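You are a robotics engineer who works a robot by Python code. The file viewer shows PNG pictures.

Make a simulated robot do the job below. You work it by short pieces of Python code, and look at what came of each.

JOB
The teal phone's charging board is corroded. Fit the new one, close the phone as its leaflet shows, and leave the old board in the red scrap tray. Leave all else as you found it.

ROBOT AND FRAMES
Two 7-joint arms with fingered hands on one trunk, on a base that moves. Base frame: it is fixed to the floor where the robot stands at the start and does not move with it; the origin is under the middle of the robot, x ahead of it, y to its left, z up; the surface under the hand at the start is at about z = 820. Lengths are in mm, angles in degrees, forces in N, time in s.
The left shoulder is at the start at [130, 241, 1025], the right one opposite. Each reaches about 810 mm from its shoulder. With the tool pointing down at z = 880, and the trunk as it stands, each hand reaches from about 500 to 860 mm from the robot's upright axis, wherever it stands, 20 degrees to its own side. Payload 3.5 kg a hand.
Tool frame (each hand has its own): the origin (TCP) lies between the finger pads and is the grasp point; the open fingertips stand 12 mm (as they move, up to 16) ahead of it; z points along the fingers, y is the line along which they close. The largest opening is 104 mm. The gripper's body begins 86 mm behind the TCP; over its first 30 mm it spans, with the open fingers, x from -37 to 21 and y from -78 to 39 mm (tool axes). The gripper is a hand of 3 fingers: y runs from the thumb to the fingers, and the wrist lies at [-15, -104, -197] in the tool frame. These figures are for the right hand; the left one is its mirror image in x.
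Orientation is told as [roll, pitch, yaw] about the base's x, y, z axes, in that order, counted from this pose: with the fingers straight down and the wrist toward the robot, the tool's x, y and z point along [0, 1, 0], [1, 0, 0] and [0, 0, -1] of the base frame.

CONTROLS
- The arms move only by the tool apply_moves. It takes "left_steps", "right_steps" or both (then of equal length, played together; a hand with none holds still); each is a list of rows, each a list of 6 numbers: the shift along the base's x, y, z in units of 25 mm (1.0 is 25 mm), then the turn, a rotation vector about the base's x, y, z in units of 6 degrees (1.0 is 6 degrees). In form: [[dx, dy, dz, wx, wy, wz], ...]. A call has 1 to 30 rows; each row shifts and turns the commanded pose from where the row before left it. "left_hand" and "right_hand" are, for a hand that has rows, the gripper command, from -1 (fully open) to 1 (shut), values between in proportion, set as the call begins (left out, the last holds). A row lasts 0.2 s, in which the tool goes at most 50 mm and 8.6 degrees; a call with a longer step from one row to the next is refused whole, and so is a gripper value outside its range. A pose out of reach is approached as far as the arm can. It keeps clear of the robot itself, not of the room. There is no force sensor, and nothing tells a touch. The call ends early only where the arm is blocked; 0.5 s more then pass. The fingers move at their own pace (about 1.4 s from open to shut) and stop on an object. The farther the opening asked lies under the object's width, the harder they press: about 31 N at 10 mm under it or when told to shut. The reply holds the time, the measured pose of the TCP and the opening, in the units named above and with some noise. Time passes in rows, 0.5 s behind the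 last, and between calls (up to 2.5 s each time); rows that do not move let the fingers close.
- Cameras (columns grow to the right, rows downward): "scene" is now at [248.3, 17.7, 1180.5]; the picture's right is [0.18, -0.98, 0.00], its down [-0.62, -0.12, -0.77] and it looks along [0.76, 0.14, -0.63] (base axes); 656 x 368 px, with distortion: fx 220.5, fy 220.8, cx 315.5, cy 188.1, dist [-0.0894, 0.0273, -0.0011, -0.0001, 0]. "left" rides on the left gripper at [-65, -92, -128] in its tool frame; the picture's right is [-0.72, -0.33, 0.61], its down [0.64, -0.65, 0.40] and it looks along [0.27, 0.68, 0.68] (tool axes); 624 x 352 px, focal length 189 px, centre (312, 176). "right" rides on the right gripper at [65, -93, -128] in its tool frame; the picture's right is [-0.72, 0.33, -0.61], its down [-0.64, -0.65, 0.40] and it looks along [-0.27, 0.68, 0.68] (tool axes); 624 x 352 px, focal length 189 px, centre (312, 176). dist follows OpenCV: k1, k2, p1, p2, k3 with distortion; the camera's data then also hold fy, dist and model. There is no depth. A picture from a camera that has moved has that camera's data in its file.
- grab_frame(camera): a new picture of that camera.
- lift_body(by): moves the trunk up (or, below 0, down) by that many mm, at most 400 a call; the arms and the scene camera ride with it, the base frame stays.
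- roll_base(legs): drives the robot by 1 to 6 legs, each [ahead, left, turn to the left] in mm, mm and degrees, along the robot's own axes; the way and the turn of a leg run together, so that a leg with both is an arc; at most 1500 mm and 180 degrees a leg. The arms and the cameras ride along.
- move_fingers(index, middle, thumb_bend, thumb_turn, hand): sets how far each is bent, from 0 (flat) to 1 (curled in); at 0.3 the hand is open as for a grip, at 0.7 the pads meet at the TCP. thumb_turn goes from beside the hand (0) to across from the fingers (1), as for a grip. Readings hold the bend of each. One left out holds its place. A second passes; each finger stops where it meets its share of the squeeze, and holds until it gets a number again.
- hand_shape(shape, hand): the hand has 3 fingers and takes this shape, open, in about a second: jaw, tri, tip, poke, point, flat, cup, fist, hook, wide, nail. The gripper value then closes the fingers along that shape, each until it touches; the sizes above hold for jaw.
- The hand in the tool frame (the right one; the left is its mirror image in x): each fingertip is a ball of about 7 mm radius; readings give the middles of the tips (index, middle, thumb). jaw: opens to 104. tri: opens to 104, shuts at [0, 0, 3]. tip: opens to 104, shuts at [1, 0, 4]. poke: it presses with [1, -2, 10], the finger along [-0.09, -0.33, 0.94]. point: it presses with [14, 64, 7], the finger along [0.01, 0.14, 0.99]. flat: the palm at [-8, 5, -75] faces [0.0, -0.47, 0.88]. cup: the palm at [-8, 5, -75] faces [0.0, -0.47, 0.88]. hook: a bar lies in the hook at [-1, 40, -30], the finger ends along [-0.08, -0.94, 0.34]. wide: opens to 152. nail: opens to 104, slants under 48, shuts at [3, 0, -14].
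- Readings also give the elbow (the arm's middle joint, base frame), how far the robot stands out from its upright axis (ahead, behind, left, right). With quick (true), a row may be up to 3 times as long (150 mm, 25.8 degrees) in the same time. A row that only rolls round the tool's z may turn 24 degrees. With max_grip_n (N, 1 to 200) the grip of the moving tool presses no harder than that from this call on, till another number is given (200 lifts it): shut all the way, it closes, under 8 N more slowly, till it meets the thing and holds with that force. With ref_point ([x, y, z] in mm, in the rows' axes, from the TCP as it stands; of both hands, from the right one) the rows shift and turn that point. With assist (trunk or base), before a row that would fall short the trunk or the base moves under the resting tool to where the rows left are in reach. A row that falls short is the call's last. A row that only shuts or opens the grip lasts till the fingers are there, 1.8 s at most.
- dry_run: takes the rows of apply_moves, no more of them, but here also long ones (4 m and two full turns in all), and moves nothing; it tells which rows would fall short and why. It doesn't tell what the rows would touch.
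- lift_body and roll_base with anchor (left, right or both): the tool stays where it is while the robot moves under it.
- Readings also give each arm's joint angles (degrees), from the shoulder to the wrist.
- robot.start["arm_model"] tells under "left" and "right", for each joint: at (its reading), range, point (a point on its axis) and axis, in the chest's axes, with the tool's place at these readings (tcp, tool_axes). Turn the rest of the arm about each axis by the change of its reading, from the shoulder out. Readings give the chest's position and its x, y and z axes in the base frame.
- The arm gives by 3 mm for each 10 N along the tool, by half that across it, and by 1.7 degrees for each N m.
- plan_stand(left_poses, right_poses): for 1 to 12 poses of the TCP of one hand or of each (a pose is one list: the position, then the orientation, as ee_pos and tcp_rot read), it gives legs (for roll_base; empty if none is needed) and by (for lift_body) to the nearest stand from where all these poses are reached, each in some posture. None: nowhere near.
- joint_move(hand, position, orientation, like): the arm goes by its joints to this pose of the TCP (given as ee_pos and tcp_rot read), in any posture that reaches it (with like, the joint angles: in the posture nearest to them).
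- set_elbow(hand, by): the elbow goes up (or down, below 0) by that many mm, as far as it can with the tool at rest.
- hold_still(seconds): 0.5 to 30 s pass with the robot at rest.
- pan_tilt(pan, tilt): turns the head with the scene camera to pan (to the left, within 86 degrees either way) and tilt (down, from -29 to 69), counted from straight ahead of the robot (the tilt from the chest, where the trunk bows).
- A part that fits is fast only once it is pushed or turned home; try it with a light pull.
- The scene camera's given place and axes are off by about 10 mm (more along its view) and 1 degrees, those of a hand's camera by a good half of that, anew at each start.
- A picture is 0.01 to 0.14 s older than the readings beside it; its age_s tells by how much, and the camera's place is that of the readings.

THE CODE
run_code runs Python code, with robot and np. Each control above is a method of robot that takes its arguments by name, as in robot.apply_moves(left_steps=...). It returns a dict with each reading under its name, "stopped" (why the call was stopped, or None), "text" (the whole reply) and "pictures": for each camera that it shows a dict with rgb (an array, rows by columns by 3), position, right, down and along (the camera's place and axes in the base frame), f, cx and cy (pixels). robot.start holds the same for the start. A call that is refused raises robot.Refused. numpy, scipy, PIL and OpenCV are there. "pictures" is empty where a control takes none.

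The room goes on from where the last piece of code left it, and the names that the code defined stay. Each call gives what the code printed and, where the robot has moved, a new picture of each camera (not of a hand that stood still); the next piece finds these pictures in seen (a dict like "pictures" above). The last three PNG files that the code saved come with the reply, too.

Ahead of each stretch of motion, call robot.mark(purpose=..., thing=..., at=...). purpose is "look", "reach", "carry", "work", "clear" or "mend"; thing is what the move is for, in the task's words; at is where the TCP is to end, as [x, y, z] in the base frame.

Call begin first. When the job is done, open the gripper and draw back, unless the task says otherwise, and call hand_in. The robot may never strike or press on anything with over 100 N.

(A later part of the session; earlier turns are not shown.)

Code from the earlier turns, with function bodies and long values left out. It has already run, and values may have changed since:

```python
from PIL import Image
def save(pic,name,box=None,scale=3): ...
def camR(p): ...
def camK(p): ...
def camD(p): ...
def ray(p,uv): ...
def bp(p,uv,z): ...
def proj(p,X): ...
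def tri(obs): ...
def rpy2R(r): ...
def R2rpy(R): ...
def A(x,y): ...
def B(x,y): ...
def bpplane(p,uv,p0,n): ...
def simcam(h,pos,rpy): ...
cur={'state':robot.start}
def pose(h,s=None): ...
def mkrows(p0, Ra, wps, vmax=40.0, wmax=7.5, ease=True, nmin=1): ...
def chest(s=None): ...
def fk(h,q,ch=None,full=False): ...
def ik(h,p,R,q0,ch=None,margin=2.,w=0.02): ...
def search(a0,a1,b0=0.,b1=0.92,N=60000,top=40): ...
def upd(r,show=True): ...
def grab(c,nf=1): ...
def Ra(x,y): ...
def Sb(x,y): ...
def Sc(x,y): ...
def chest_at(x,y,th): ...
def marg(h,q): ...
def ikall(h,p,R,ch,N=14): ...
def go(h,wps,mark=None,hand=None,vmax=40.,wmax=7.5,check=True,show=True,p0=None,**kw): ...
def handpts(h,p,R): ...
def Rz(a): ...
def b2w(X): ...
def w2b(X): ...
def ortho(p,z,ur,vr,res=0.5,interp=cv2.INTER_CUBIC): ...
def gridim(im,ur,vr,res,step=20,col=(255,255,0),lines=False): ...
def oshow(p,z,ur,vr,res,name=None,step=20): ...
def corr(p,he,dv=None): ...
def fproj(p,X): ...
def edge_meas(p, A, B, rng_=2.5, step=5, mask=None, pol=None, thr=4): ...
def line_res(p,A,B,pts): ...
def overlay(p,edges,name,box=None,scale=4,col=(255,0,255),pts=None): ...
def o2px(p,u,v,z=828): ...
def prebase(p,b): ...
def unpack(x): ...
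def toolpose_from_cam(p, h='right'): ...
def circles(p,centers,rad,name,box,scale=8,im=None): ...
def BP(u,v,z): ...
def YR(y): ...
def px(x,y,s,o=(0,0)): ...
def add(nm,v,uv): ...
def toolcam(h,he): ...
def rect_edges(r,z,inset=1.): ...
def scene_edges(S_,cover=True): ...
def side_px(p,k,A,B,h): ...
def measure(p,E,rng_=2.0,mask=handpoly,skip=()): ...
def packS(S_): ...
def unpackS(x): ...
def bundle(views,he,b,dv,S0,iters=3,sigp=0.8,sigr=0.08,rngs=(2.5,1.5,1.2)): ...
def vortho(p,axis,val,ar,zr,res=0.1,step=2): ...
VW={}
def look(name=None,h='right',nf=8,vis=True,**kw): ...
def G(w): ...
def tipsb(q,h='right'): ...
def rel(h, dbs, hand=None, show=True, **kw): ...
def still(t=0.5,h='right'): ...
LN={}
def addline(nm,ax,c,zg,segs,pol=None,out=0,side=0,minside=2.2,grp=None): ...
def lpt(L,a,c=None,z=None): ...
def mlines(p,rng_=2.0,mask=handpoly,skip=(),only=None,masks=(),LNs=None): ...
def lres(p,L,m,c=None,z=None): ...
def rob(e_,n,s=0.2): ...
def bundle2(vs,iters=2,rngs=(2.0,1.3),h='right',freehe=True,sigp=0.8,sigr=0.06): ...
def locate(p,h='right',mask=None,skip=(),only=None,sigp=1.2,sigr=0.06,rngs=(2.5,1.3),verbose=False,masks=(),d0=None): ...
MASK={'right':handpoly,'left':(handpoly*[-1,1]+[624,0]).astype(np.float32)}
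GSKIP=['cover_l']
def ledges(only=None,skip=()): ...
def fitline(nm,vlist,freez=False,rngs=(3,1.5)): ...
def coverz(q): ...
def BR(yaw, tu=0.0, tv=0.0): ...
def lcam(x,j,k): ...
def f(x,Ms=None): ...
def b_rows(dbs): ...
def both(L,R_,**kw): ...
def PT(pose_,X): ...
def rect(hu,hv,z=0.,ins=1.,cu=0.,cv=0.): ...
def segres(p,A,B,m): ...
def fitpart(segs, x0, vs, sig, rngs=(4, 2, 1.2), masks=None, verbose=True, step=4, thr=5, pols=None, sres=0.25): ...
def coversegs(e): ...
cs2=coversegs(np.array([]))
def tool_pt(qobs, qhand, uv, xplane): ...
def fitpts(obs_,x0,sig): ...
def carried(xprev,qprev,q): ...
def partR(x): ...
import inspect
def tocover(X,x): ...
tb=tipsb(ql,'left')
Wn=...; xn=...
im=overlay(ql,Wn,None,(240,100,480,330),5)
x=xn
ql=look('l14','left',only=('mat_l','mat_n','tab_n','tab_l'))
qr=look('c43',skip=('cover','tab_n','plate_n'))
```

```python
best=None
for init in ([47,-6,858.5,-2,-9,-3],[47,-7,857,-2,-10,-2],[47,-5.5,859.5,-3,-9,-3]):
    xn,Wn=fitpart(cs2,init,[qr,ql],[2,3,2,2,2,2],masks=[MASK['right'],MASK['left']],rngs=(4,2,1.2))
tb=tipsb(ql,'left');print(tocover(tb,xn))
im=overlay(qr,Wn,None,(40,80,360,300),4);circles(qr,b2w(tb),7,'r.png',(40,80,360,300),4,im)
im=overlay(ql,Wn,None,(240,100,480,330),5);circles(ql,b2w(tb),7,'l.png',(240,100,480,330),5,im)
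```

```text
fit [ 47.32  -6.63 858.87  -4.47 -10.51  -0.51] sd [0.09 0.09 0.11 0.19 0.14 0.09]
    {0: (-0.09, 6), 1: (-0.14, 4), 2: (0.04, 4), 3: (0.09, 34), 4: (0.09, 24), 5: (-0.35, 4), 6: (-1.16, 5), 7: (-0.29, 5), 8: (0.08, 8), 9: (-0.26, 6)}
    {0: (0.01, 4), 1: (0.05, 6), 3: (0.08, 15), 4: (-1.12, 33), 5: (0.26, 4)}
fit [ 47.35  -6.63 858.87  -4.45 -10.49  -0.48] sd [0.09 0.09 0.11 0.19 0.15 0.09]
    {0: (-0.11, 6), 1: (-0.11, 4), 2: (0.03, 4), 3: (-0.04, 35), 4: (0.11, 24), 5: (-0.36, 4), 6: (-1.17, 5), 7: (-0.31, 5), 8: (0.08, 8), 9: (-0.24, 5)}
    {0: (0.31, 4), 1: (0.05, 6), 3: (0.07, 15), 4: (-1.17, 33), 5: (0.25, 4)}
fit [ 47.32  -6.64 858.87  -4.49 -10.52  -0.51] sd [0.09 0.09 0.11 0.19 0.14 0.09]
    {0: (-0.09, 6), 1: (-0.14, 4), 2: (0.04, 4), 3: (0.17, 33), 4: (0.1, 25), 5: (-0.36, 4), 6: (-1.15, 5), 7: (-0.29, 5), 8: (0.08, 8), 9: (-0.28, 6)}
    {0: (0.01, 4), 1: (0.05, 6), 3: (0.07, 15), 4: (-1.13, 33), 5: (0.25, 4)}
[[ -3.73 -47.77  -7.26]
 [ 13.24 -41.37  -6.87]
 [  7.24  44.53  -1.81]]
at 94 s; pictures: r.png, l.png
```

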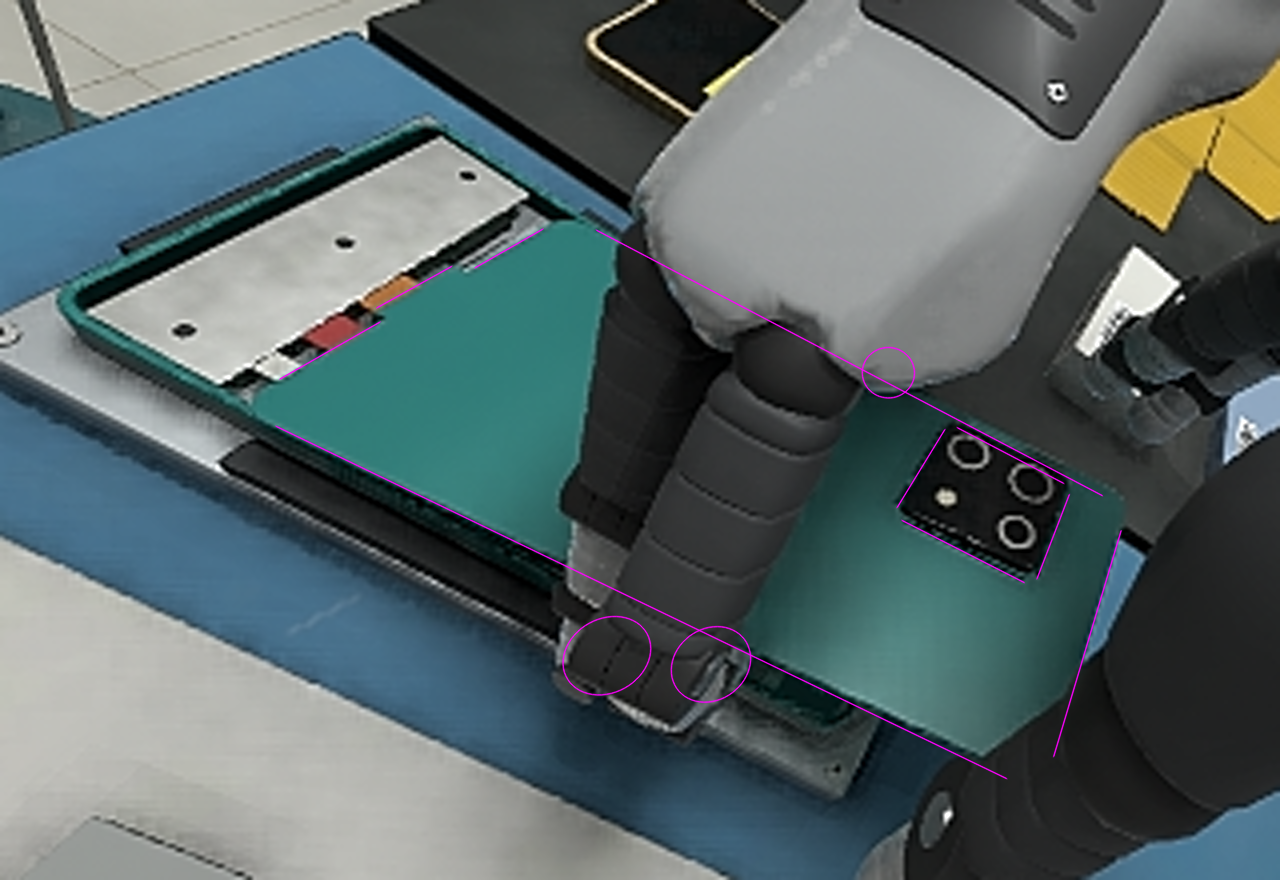

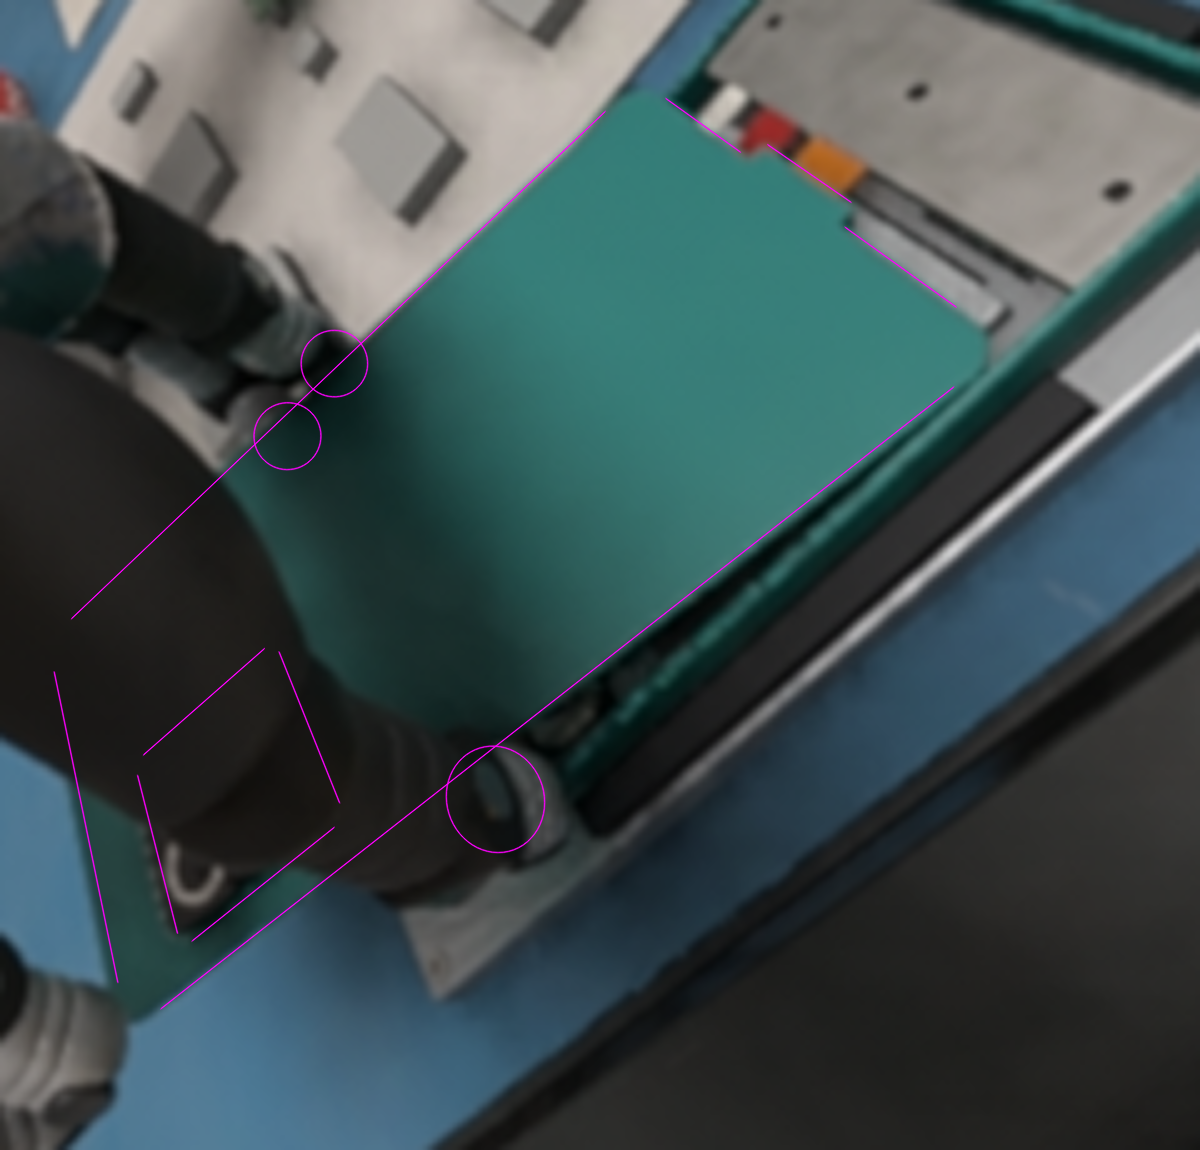

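```python
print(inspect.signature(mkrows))
x=xn;xprev=x;qprev=ql
def padrows(a,n,front=0):
    z=[0.]*6;return [z]*front+a+[z]*(n-len(a)-front)
def go2(Lw,Rw,pL=None,pR=None,vL=30.,vR=40.,wL=7.,wR=7.5,fL=0,fR=0,mark=None,dry=False,**kw):
    pL=pL or pose('left');pR=pR or pose('right')
    a=mkrows(pL[0],pL[1],Lw,vL,wL);b=mkrows(pR[0],pR[1],Rw,vR,wR)
    n=max(len(a)+fL,len(b)+fR);a=padrows(a,n,fL);b=padrows(b,n,fR)
    d=robot.dry_run(left_steps=a,right_steps=b)
    if 'every row is in reach' not in d['text'] or dry:
        print('DRY:',n,d['text']);return None
    if mark: robot.mark(purpose=mark[0],thing=mark[1],at=[float(v) for v in (Lw if mark[2]=='left' else Rw)[-1][0]])
    return upd(robot.apply_moves(left_steps=a,right_steps=b,**kw))
RLs=YR(-93.3)
Lw=[(BP(48,-8,876),BR(-93.5,5,-0.5)),(BP(18,-105,870),RLs),(BP(17,-118,850),RLs)]
Rw=[(BP(95,-120,912),BR(87,3,0)),(BP(75,-240,905),YR(85))]
go2(Lw,Rw,(ql['tcp'],ql['Rt']),(qr['tcp'],qr['Rt']),vL=22,vR=42,dry=True)
```

```text
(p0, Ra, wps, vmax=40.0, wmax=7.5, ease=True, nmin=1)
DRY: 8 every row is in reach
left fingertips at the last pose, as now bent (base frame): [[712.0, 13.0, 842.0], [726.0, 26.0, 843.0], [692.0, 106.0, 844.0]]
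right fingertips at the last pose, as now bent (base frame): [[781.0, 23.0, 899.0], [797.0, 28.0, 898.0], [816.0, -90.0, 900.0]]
at 94 s; pictures: scene
```

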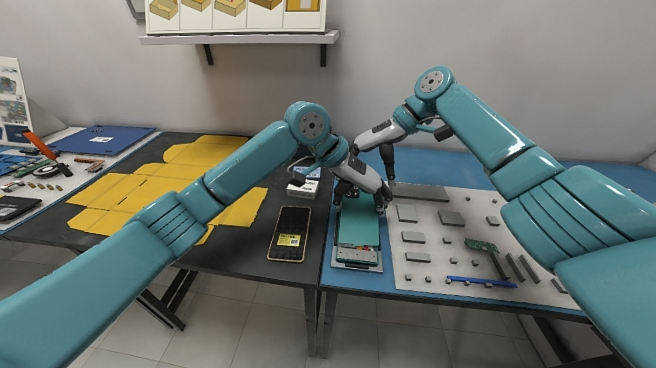

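```python
Lw=[(BP(43,-8,877),BR(-93.5,5,-0.5)),(BP(18,-105,870),RLs),(BP(17,-118,850),RLs)]
Rw=[(BP(106,-130,912),BR(87,3,0)),(BP(80,-240,905),YR(85))]
go2(Lw,Rw,(ql['tcp'],ql['Rt']),(qr['tcp'],qr['Rt']),vL=22,vR=42,fL=1,mark=('carry','back cover','left'))
ql=look('l15','left',only=('mat_l','mat_n','tab_n','tab_l'))
print(list(LN.keys()))
qr=look('c44',vis=False)
save(ql,'l.png',None,2);save(qr,'r.png',None,2)
print(cur['state']['left_fingertips'],cur['state']['left_width'])
```

```text
t 96.0 stopped None
  left [702.8, 66.6, 846.1] [0.3, -0.2, -74.0] w 80.0 jaw q [95.2, -4.6, -64.5, 60.9, 84.5, -74.0, -31.8]
  right [806.7, -29.8, 904.6] [0.3, -0.3, 104.1] w 102.0 jaw q [101.0, 36.0, -57.0, 55.1, 103.8, -96.7, -64.9]
look l15 tcp(b) [  14.62 -114.19  846.57] rpy [  0.23  -0.19 -93.16] | cam [  15.89 -114.23  846.4 ] | read [  15.76 -115.03  846.1 ] d [-1.21 -0.42  0.19  0.01  0.01  0.02]
['mat_l', 'mat_r', 'mat_n', 'mat_f', 'tab_n', 'tab_l', 'plate_r', 'plate_n', 'cover_r', 'cover_f', 'cover_n', 'cover_l', 'A_n', 'A_r', 'A_l', 'B_n', 'B_f', 'B_r', 'B_l', 'C_n', 'C_f', 'C_r', 'C_l', 'D_n', 'D_f', 'D_r', 'D_l', 'E_n', 'E_f', 'E_r', 'E_l', 'F_n', 'F_f', 'F_r', 'F_l', 'G_n', 'G_f', 'G_r', 'G_l', 'H_n', 'H_f', 'H_r', 'H_l', 'I_n', 'I_f', 'I_r', 'I_l', 'J_n', 'J_f', 'J_r', 'J_l', 'L1_n', 'L1_f', 'L1_r', 'L1_l', 'L2_n', 'L2_f', 'L2_r', 'L2_l']
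look c44 tcp(b) [  81.73 -239.42  904.06] rpy [ 0.31 -0.31 84.68] | cam [  81.73 -239.42  904.06] | read [  82.06 -240.29  904.6 ] d [0. 0. 0. 0. 0. 0.]
[[-6.5, 52.1, 4.8], [10.7, 44.2, 4.2], [0.1, -41.4, 3.2]] 80.0
at 96 s; pictures: scene, right, left, l.png, r.png
```

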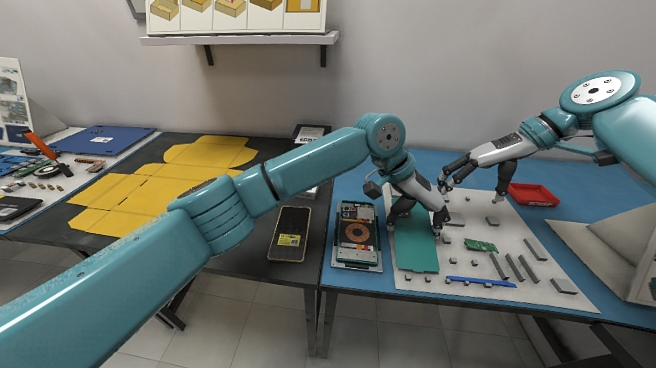

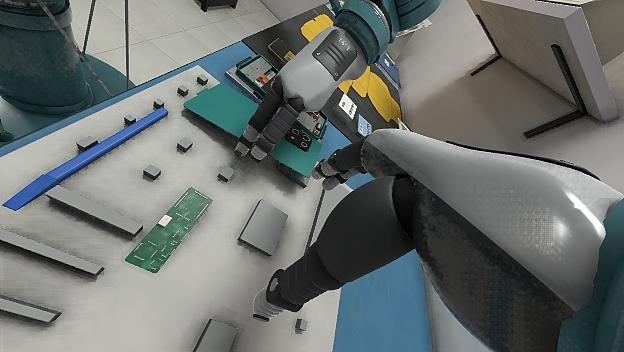

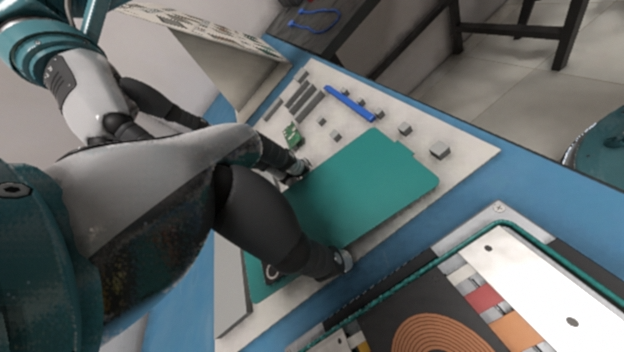

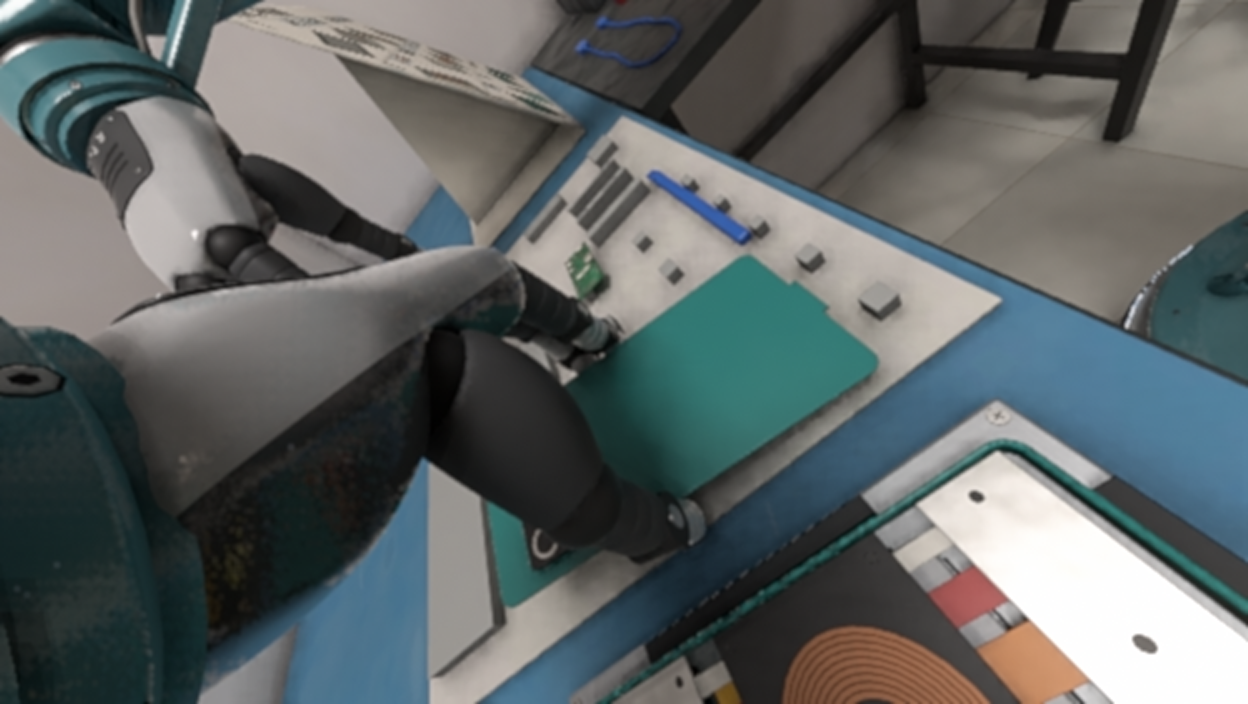

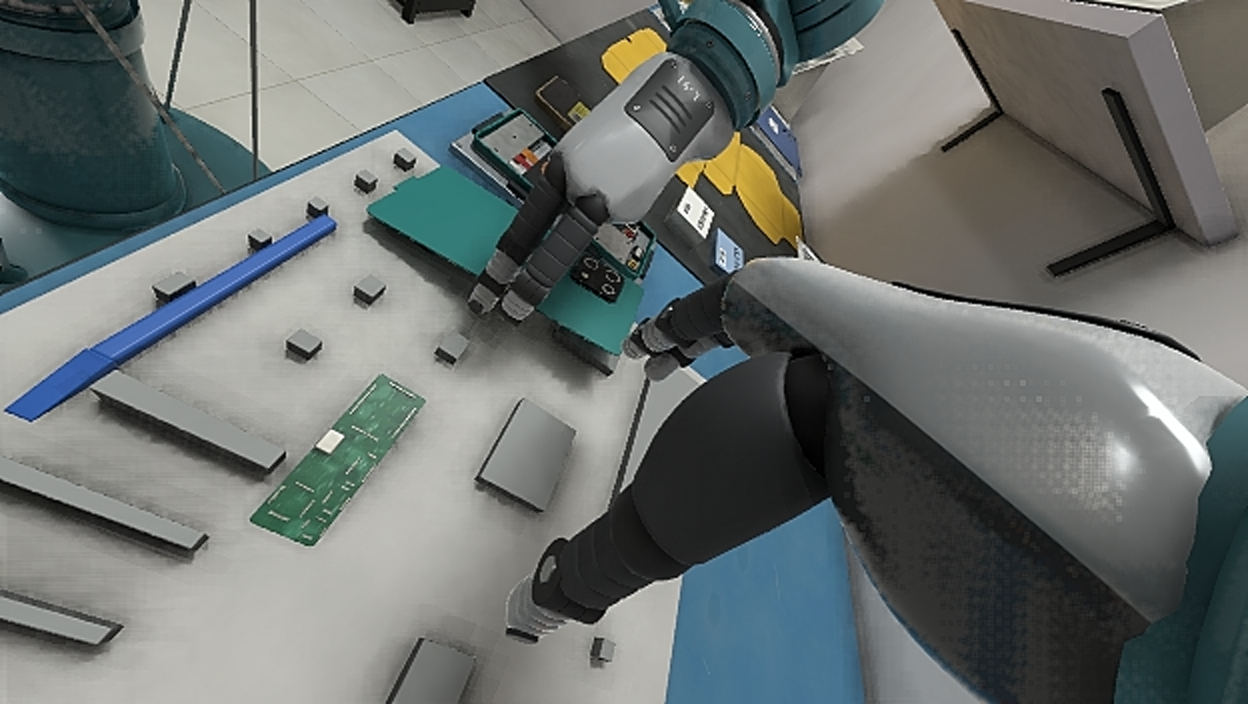

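```python
print(GSKIP)
GSKIP=list(GSKIP)+['cover','B_','D_','E_']
qr=look('c44',verbose=True)
xe=carried(xprev,qprev,ql);print(xe)
xn,Wn=fitpart(cs2,xe,[qr,ql],[2,3,2,2,2,2],masks=[MASK['right'],MASK['left']],rngs=(3,2,1.2))
tb=tipsb(ql,'left');print(tb,tocover(tb,xn))
im=overlay(qr,Wn,None,(170,60,350,200),7);circles(qr,b2w(tb),7,'r.png',(170,60,350,200),7,im)
im=overlay(ql,Wn,None,(220,100,460,320),5);circles(ql,b2w(tb),7,'l.png',(220,100,460,320),5,im)
```

```text
['cover_l']
{'mat_l': (-0.22, 11), 'mat_n': (-0.03, 37), 'mat_f': (-0.07, 9), 'tab_n': (-0.0, 44), 'tab_l': (0.0, 14), 'plate_r': (0.12, 8), 'plate_n': (0.14, 2), 'A_n': (0.26, 6), 'B_r': (-0.01, 4), 'C_f': (0.01, 6), 'C_r': (0.01, 6), 'C_l': (0.29, 5), 'D_n': (-1.04, 3), 'D_f': (-0.05, 1), 'D_r': (0.63, 2), 'D_l': (-1.12, 1), 'E_r': (1.14, 2), 'F_n': (0.24, 5), 'F_f': (-0.13, 4), 'F_l': (-0.13, 4), 'I_f': (-0.23, 1), 'I_r': (-0.26, 1), 'I_l': (0.19, 1), 'J_n': (-0.04, 1), 'J_f': (-0.31, 1), 'J_r': (0.0, 1), 'J_l': (-0.08, 1), 'L1_n': (0.15, 1), 'L1_f': (0.13, 1), 'L1_r': (0.07, 1), 'L1_l': (0.01, 1), 'L2_n': (-0.12, 1), 'L2_f': (-0.14, 1), 'L2_r': (0.02, 1), 'L2_l': (-0.0, 1)} sd [0.17 0.13 0.09]
look c44 tcp(b) [  81.03 -239.98  905.34] rpy [ 0.26 -0.31 84.7 ] | cam [  81.73 -239.42  904.06] | read [  82.06 -240.29  904.6 ] d [-0.55 -0.79  1.23  0.01 -0.05  0.02]
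[   9.61 -117.24  847.09   -2.84   -1.26   -0.1 ]
fit [  10.16 -114.76  847.67   -3.91    1.72    0.53] sd [0.13 0.14 0.13 0.26 0.18 0.21]
    {0: (-0.2, 1), 2: (-0.3, 1), 3: (-0.07, 14), 4: (-0.03, 21), 5: (-0.82, 1), 6: (-0.13, 2), 7: (0.74, 2), 8: (-1.46, 2), 9: (0.11, 4)}
    {0: (0.44, 1), 1: (-0.11, 1), 2: (-0.62, 2), 3: (0.02, 3), 4: (-0.05, 11), 5: (0.78, 3)}
[[   5.28 -165.87  841.92]
 [  22.88 -158.93  842.57]
 [  17.01  -72.87  843.23]] [[ -5.18 -50.54  -9.37]
 [ 12.47 -43.86  -7.74]
 [  7.37  42.01  -1.35]]
at 96 s; pictures: r.png, l.png
```

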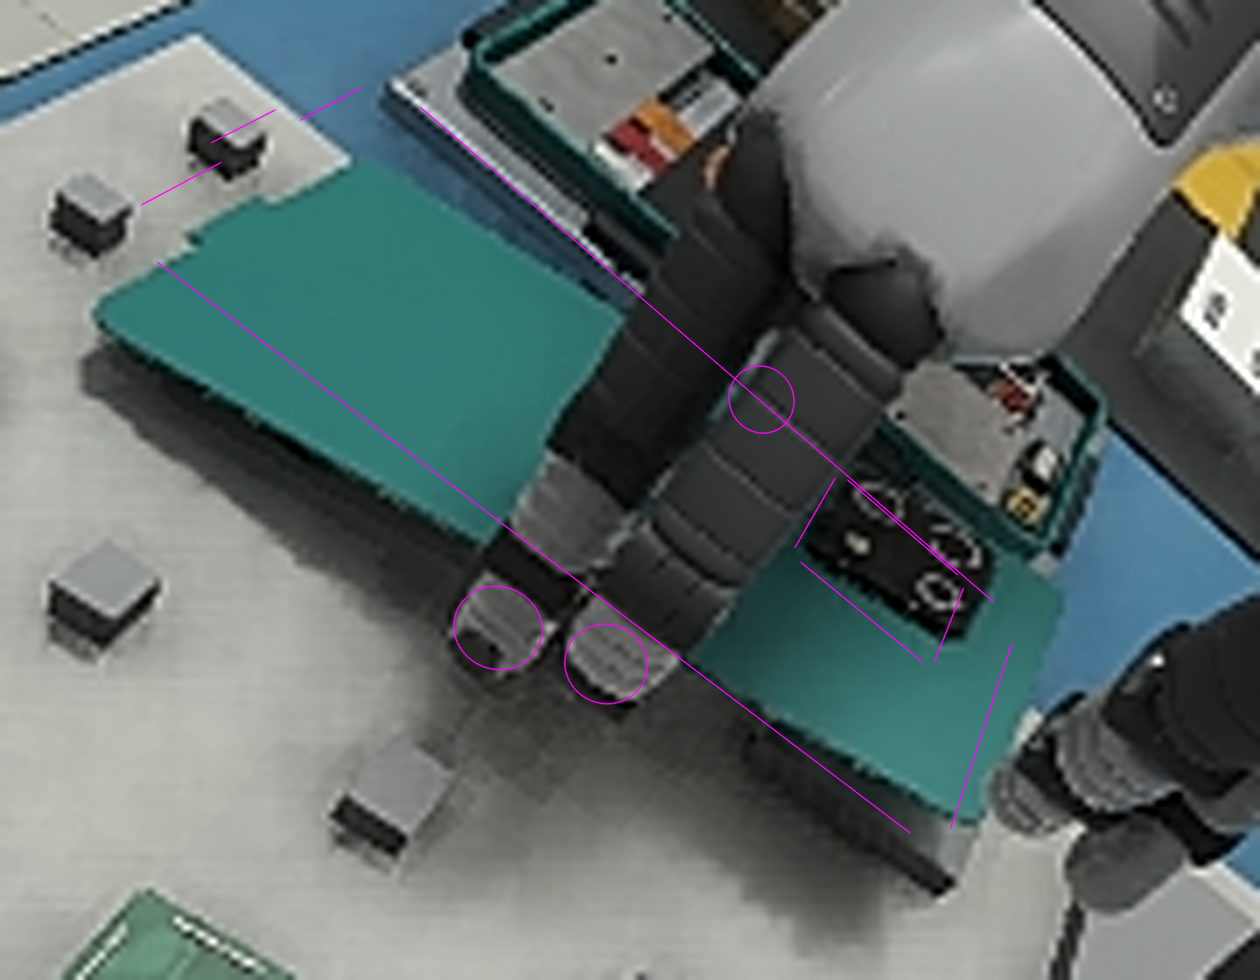

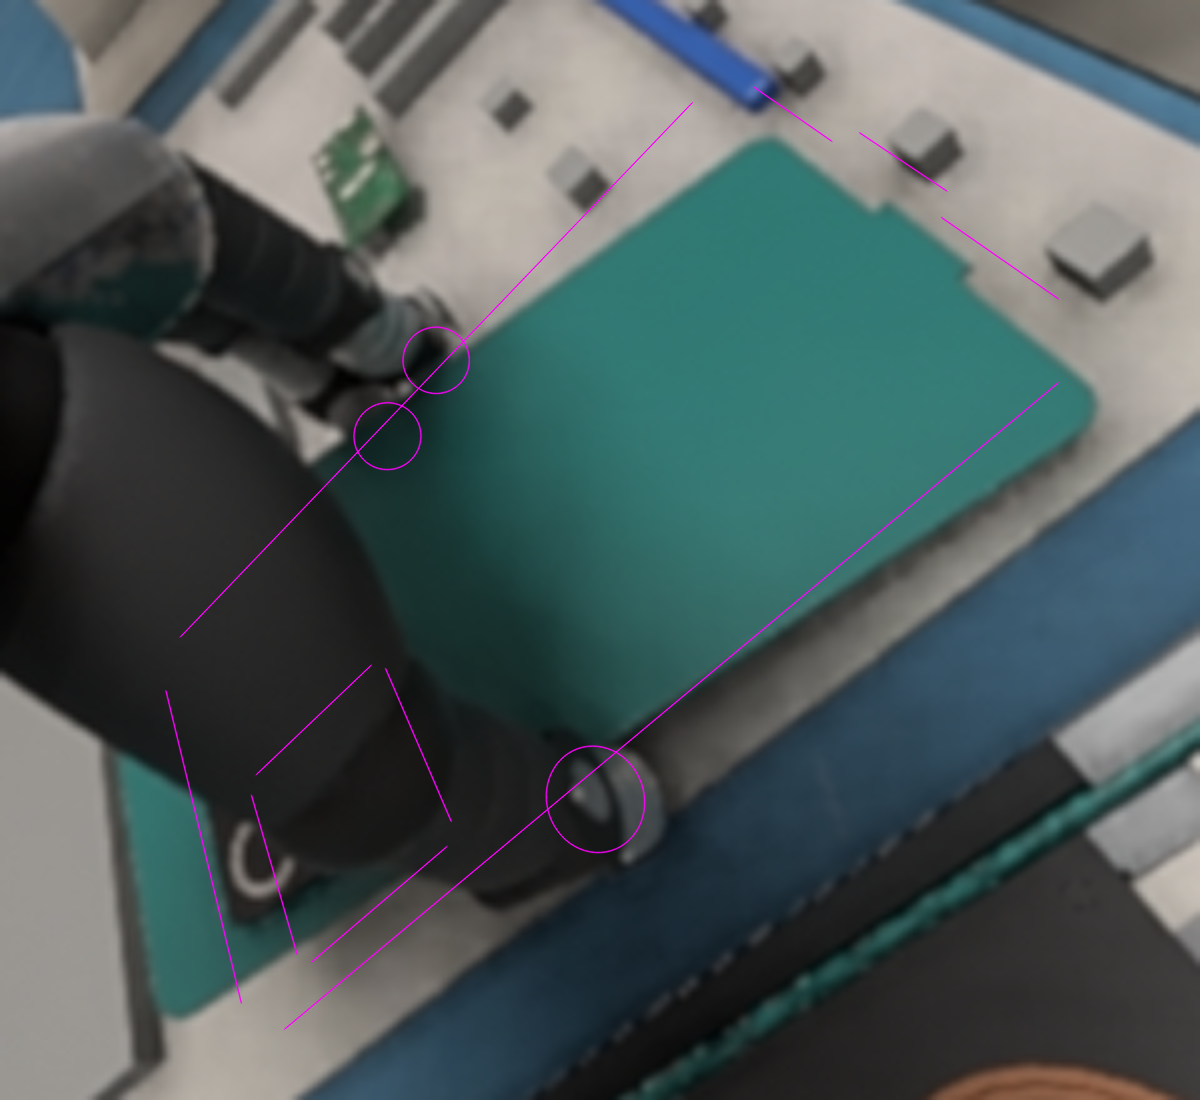

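```python
hu,hv=83.65,39.4
ob=[(qr,(-hu,-hv,0),px(88,312,7,(170,60))),(qr,(-hu,hv,0),px(356,155,7,(170,60))),(qr,(hu,-hv,0),px(975,828,7,(170,60))),(qr,(hu,hv,0),px(1068,596,7,(170,60))),
    (ql,(-hu,-hv,0),px(770,130,5,(220,100))),(ql,(-hu,hv,0),px(1110,405,5,(220,100))),(ql,(hu,hv,0),px(170,1027,5,(220,100)))]
xe=fitpts(ob,xe,[10]*3+[10]*3)
xn,Wn=fitpart(cs2,xe,[qr,ql],[2,3,2,2,2,2],masks=[MASK['right'],MASK['left']],rngs=(2,1.2))
print(tocover(tb,xn))
print('underside at stands',[w2b(PT(xn,np.array([a,b,-1.7])))[0] for a,b in [(-66,15),(-66,-30),(-15,15),(60,15)]])
im=overlay(qr,Wn,None,(170,60,350,200),7);circles(qr,b2w(tb),7,'r.png',(170,60,350,200),7,im)
im=overlay(ql,Wn,None,(220,100,460,320),5);circles(ql,b2w(tb),7,'l.png',(220,100,460,320),5,im)
```

```text
pts [   9.88 -117.49  846.3    -3.44  -10.5    -0.64] 1.123833873894737
fit [  10.53 -116.97  846.59   -3.44   -9.51   -1.07] sd [0.13 0.1  0.15 0.2  0.15 0.11]
    {0: (0.05, 2), 1: (-0.25, 2), 2: (0.97, 2), 3: (-0.16, 25), 4: (-0.21, 21), 5: (0.07, 2), 6: (-1.04, 2), 7: (0.51, 2), 8: (0.12, 5), 9: (0.3, 4)}
    {0: (-0.04, 4), 1: (-0.63, 6), 2: (1.53, 1), 3: (0.1, 15), 4: (-0.07, 33), 5: (0.14, 4)}
[[ -5.05 -48.66  -6.82]
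 [ 12.29 -41.27  -8.63]
 [  5.03  44.39  -1.58]]
underside at stands [array([ -53.85, -100.9 ,  833.12]), array([ -55.13, -145.8 ,  835.78]), array([  -3.56, -101.84,  841.55]), array([  70.4 , -103.22,  853.94])]
at 96 s; pictures: r.png, l.png
```

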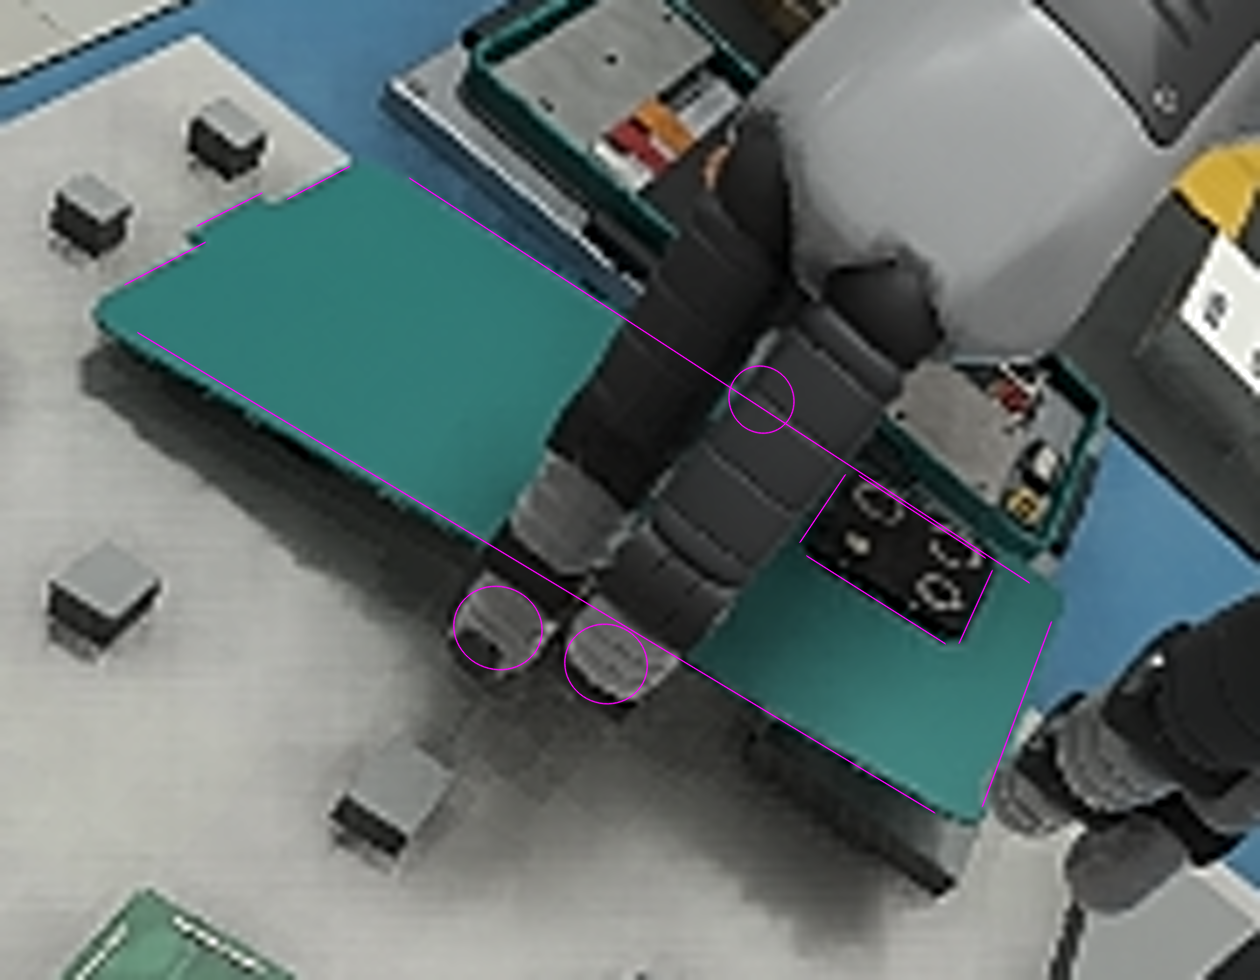

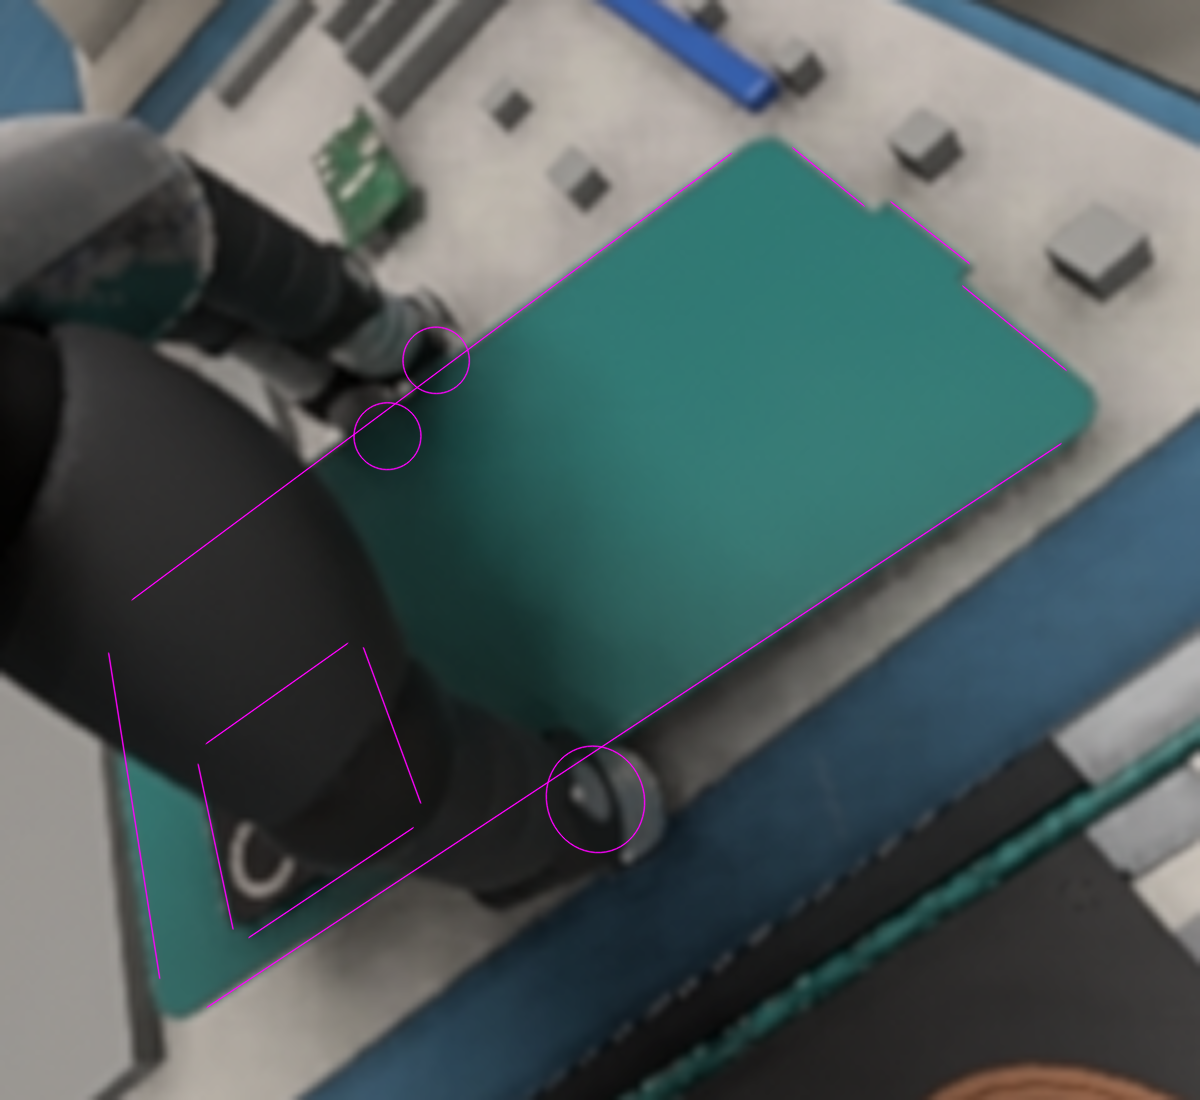

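```python
robot.mark(purpose='carry',thing='back cover',at=[float(a) for a in BP(15,-116,836.3)])
rel('left',[(0.2,-0.7,-4),(0.2,-0.7,-4),(0,-0.4,-2.3)])
robot.mark(purpose='clear',thing='back cover',at=[float(a) for a in BP(15,-116,836.3)])
rel('left',[(0,0,0)],hand=G(96))
ql=look('l16','left',only=('mat_l','mat_n','tab_n','tab_l'))
qr=look('c45',skip=('B','D','E'))
xn,Wn=fitpart(cs2,[10.5,-118,835,0,0,-1],[qr,ql],[3,3,1,1,1,2],masks=[MASK['right'],MASK['left']],rngs=(4,2,1.2))
tb=tipsb(ql,'left');print(tb,tocover(tb,xn))
im=overlay(qr,Wn,None,(170,60,350,200),7);circles(qr,b2w(tb),7,'r.png',(170,60,350,200),7,im)
im=overlay(ql,Wn,None,(220,100,460,320),5);circles(ql,b2w(tb),7,'l.png',(220,100,460,320),5,im)
```

```text
t 97.0 stop None [  15.88 -117.72  838.  ] [0.3, -0.2, -74.0] w 80.0 [[-6.5, 52.1, 4.8], [10.7, 44.2, 4.2], [0.1, -41.4, 3.2]]
t 98.5 stop None [  15.75 -117.78  837.7 ] [0.3, -0.2, -74.0] w 95.3 [[-5.3, 57.2, 2.8], [10.4, 54.7, 4.0], [0.3, -55.0, 2.7]]
look l16 tcp(b) [  14.9  -118.69  838.  ] rpy [  0.39  -0.14 -93.21] | cam [  16.15 -116.9   837.27] | read [  15.75 -117.78  837.7 ] d [-0.6  -2.11  0.73 -0.01  0.    0.02]
look c45 tcp(b) [  81.12 -239.67  904.9 ] rpy [ 0.25 -0.32 84.71] | cam [  81.8  -239.13  903.65] | read [  82.26 -240.04  904.3 ] d [-0.56 -0.81  1.17  0.02 -0.06  0.03]
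fit [  10.93 -120.71  834.53    0.23    0.16   -1.54] sd [0.1  0.11 0.1  0.18 0.14 0.11]
    {0: (-0.11, 2), 1: (-0.01, 2), 2: (0.61, 6), 3: (0.02, 30), 4: (-0.14, 23), 5: (0.18, 2), 6: (0.69, 2), 7: (0.05, 2), 8: (0.34, 5), 9: (0.12, 4)}
    {0: (-0.03, 3), 1: (-0.34, 6), 2: (-0.08, 3), 3: (0.02, 16), 4: (-0.05, 32), 5: (0.37, 4)}
[[   6.43 -175.51  835.31]
 [  22.25 -173.9   834.21]
 [  18.3   -63.8   835.17]] [[ -3.03 -54.91   0.98]
 [ 12.75 -52.87  -0.08]
 [  5.84  57.08   0.43]]
at 98 s; pictures: scene, left, r.png, l.png
```

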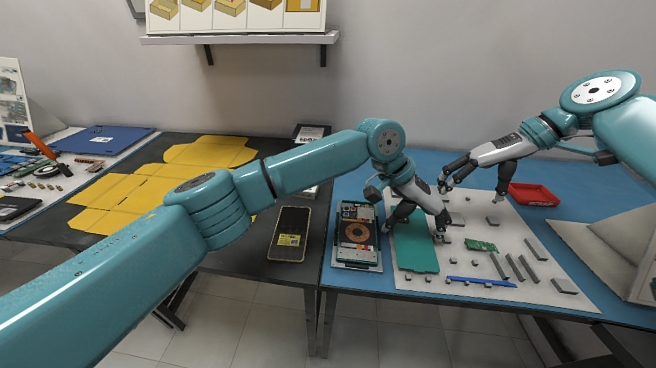

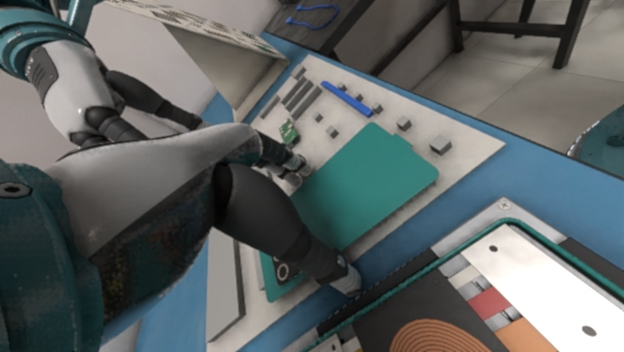

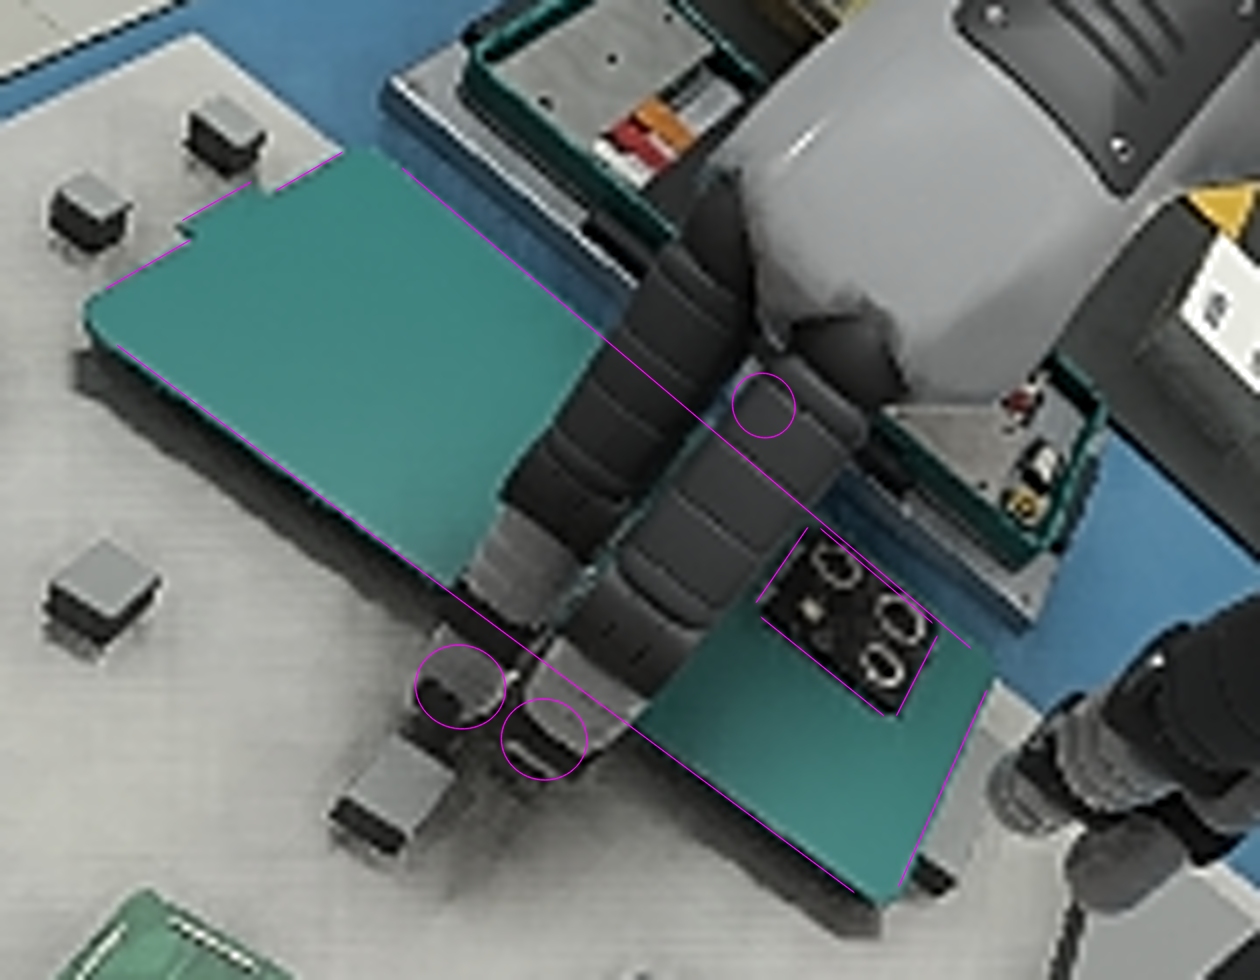

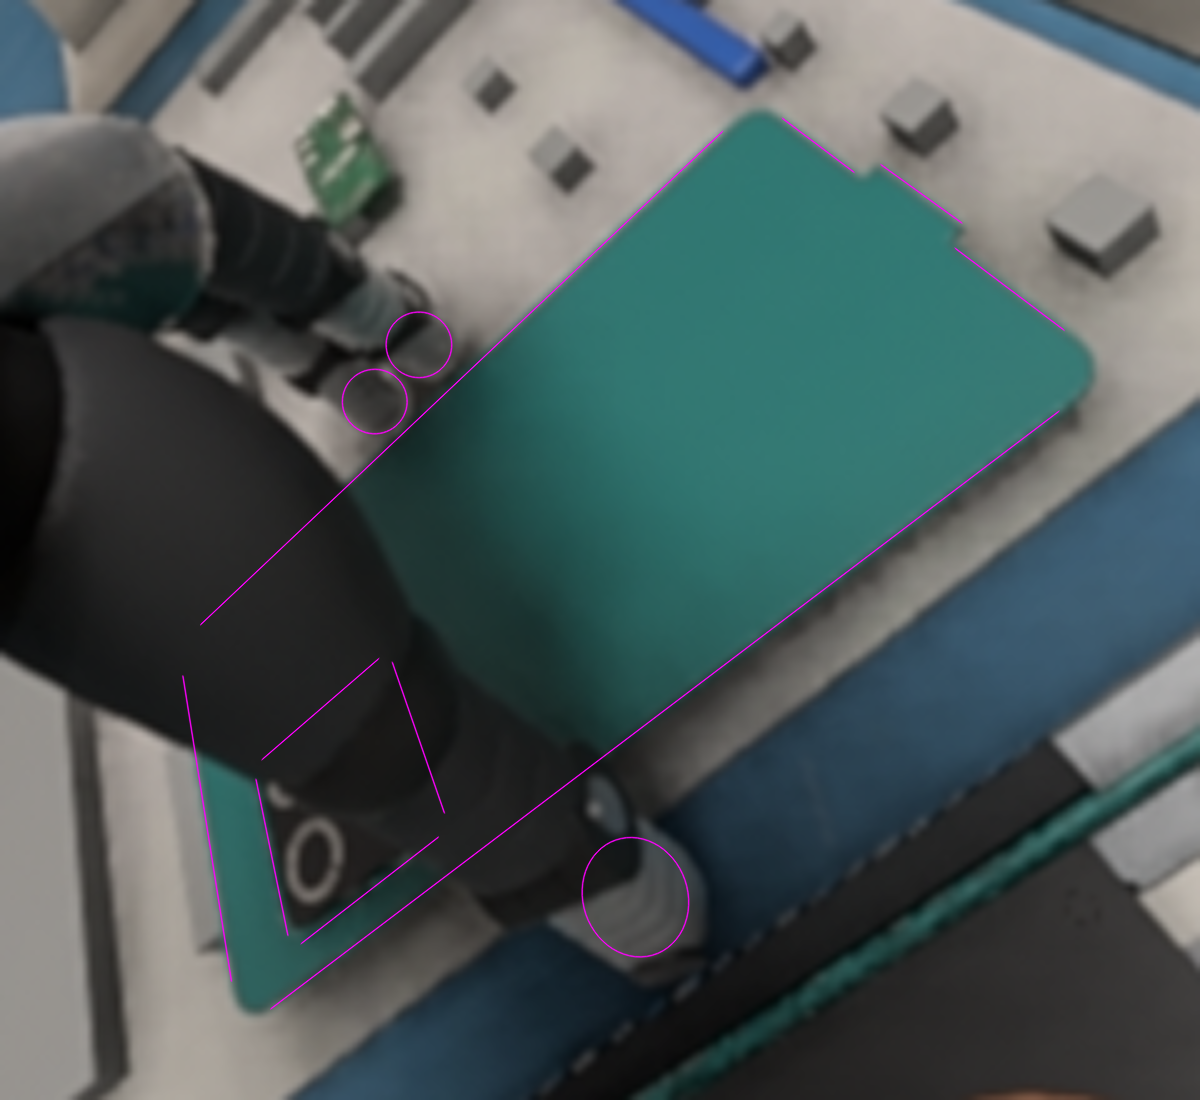

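```python
COVER_ST=xn.copy()
GSKIP=['cover','B','D','E']
a=oshow(ql,839,(-85,60),(-55,45),0.15,None,10);b=oshow(VW['l15'],839,(-85,60),(-55,45),0.15,None,10)
Image.fromarray(np.hstack([a,b])).save('a.png')
pS=grab('scene',12)
save(pS,'s.png',(320,180,400,280),10)
save(qr,'r.png',(110,170,230,290),9)
```

```text
at 98 s; pictures: a.png, s.png, r.png
```

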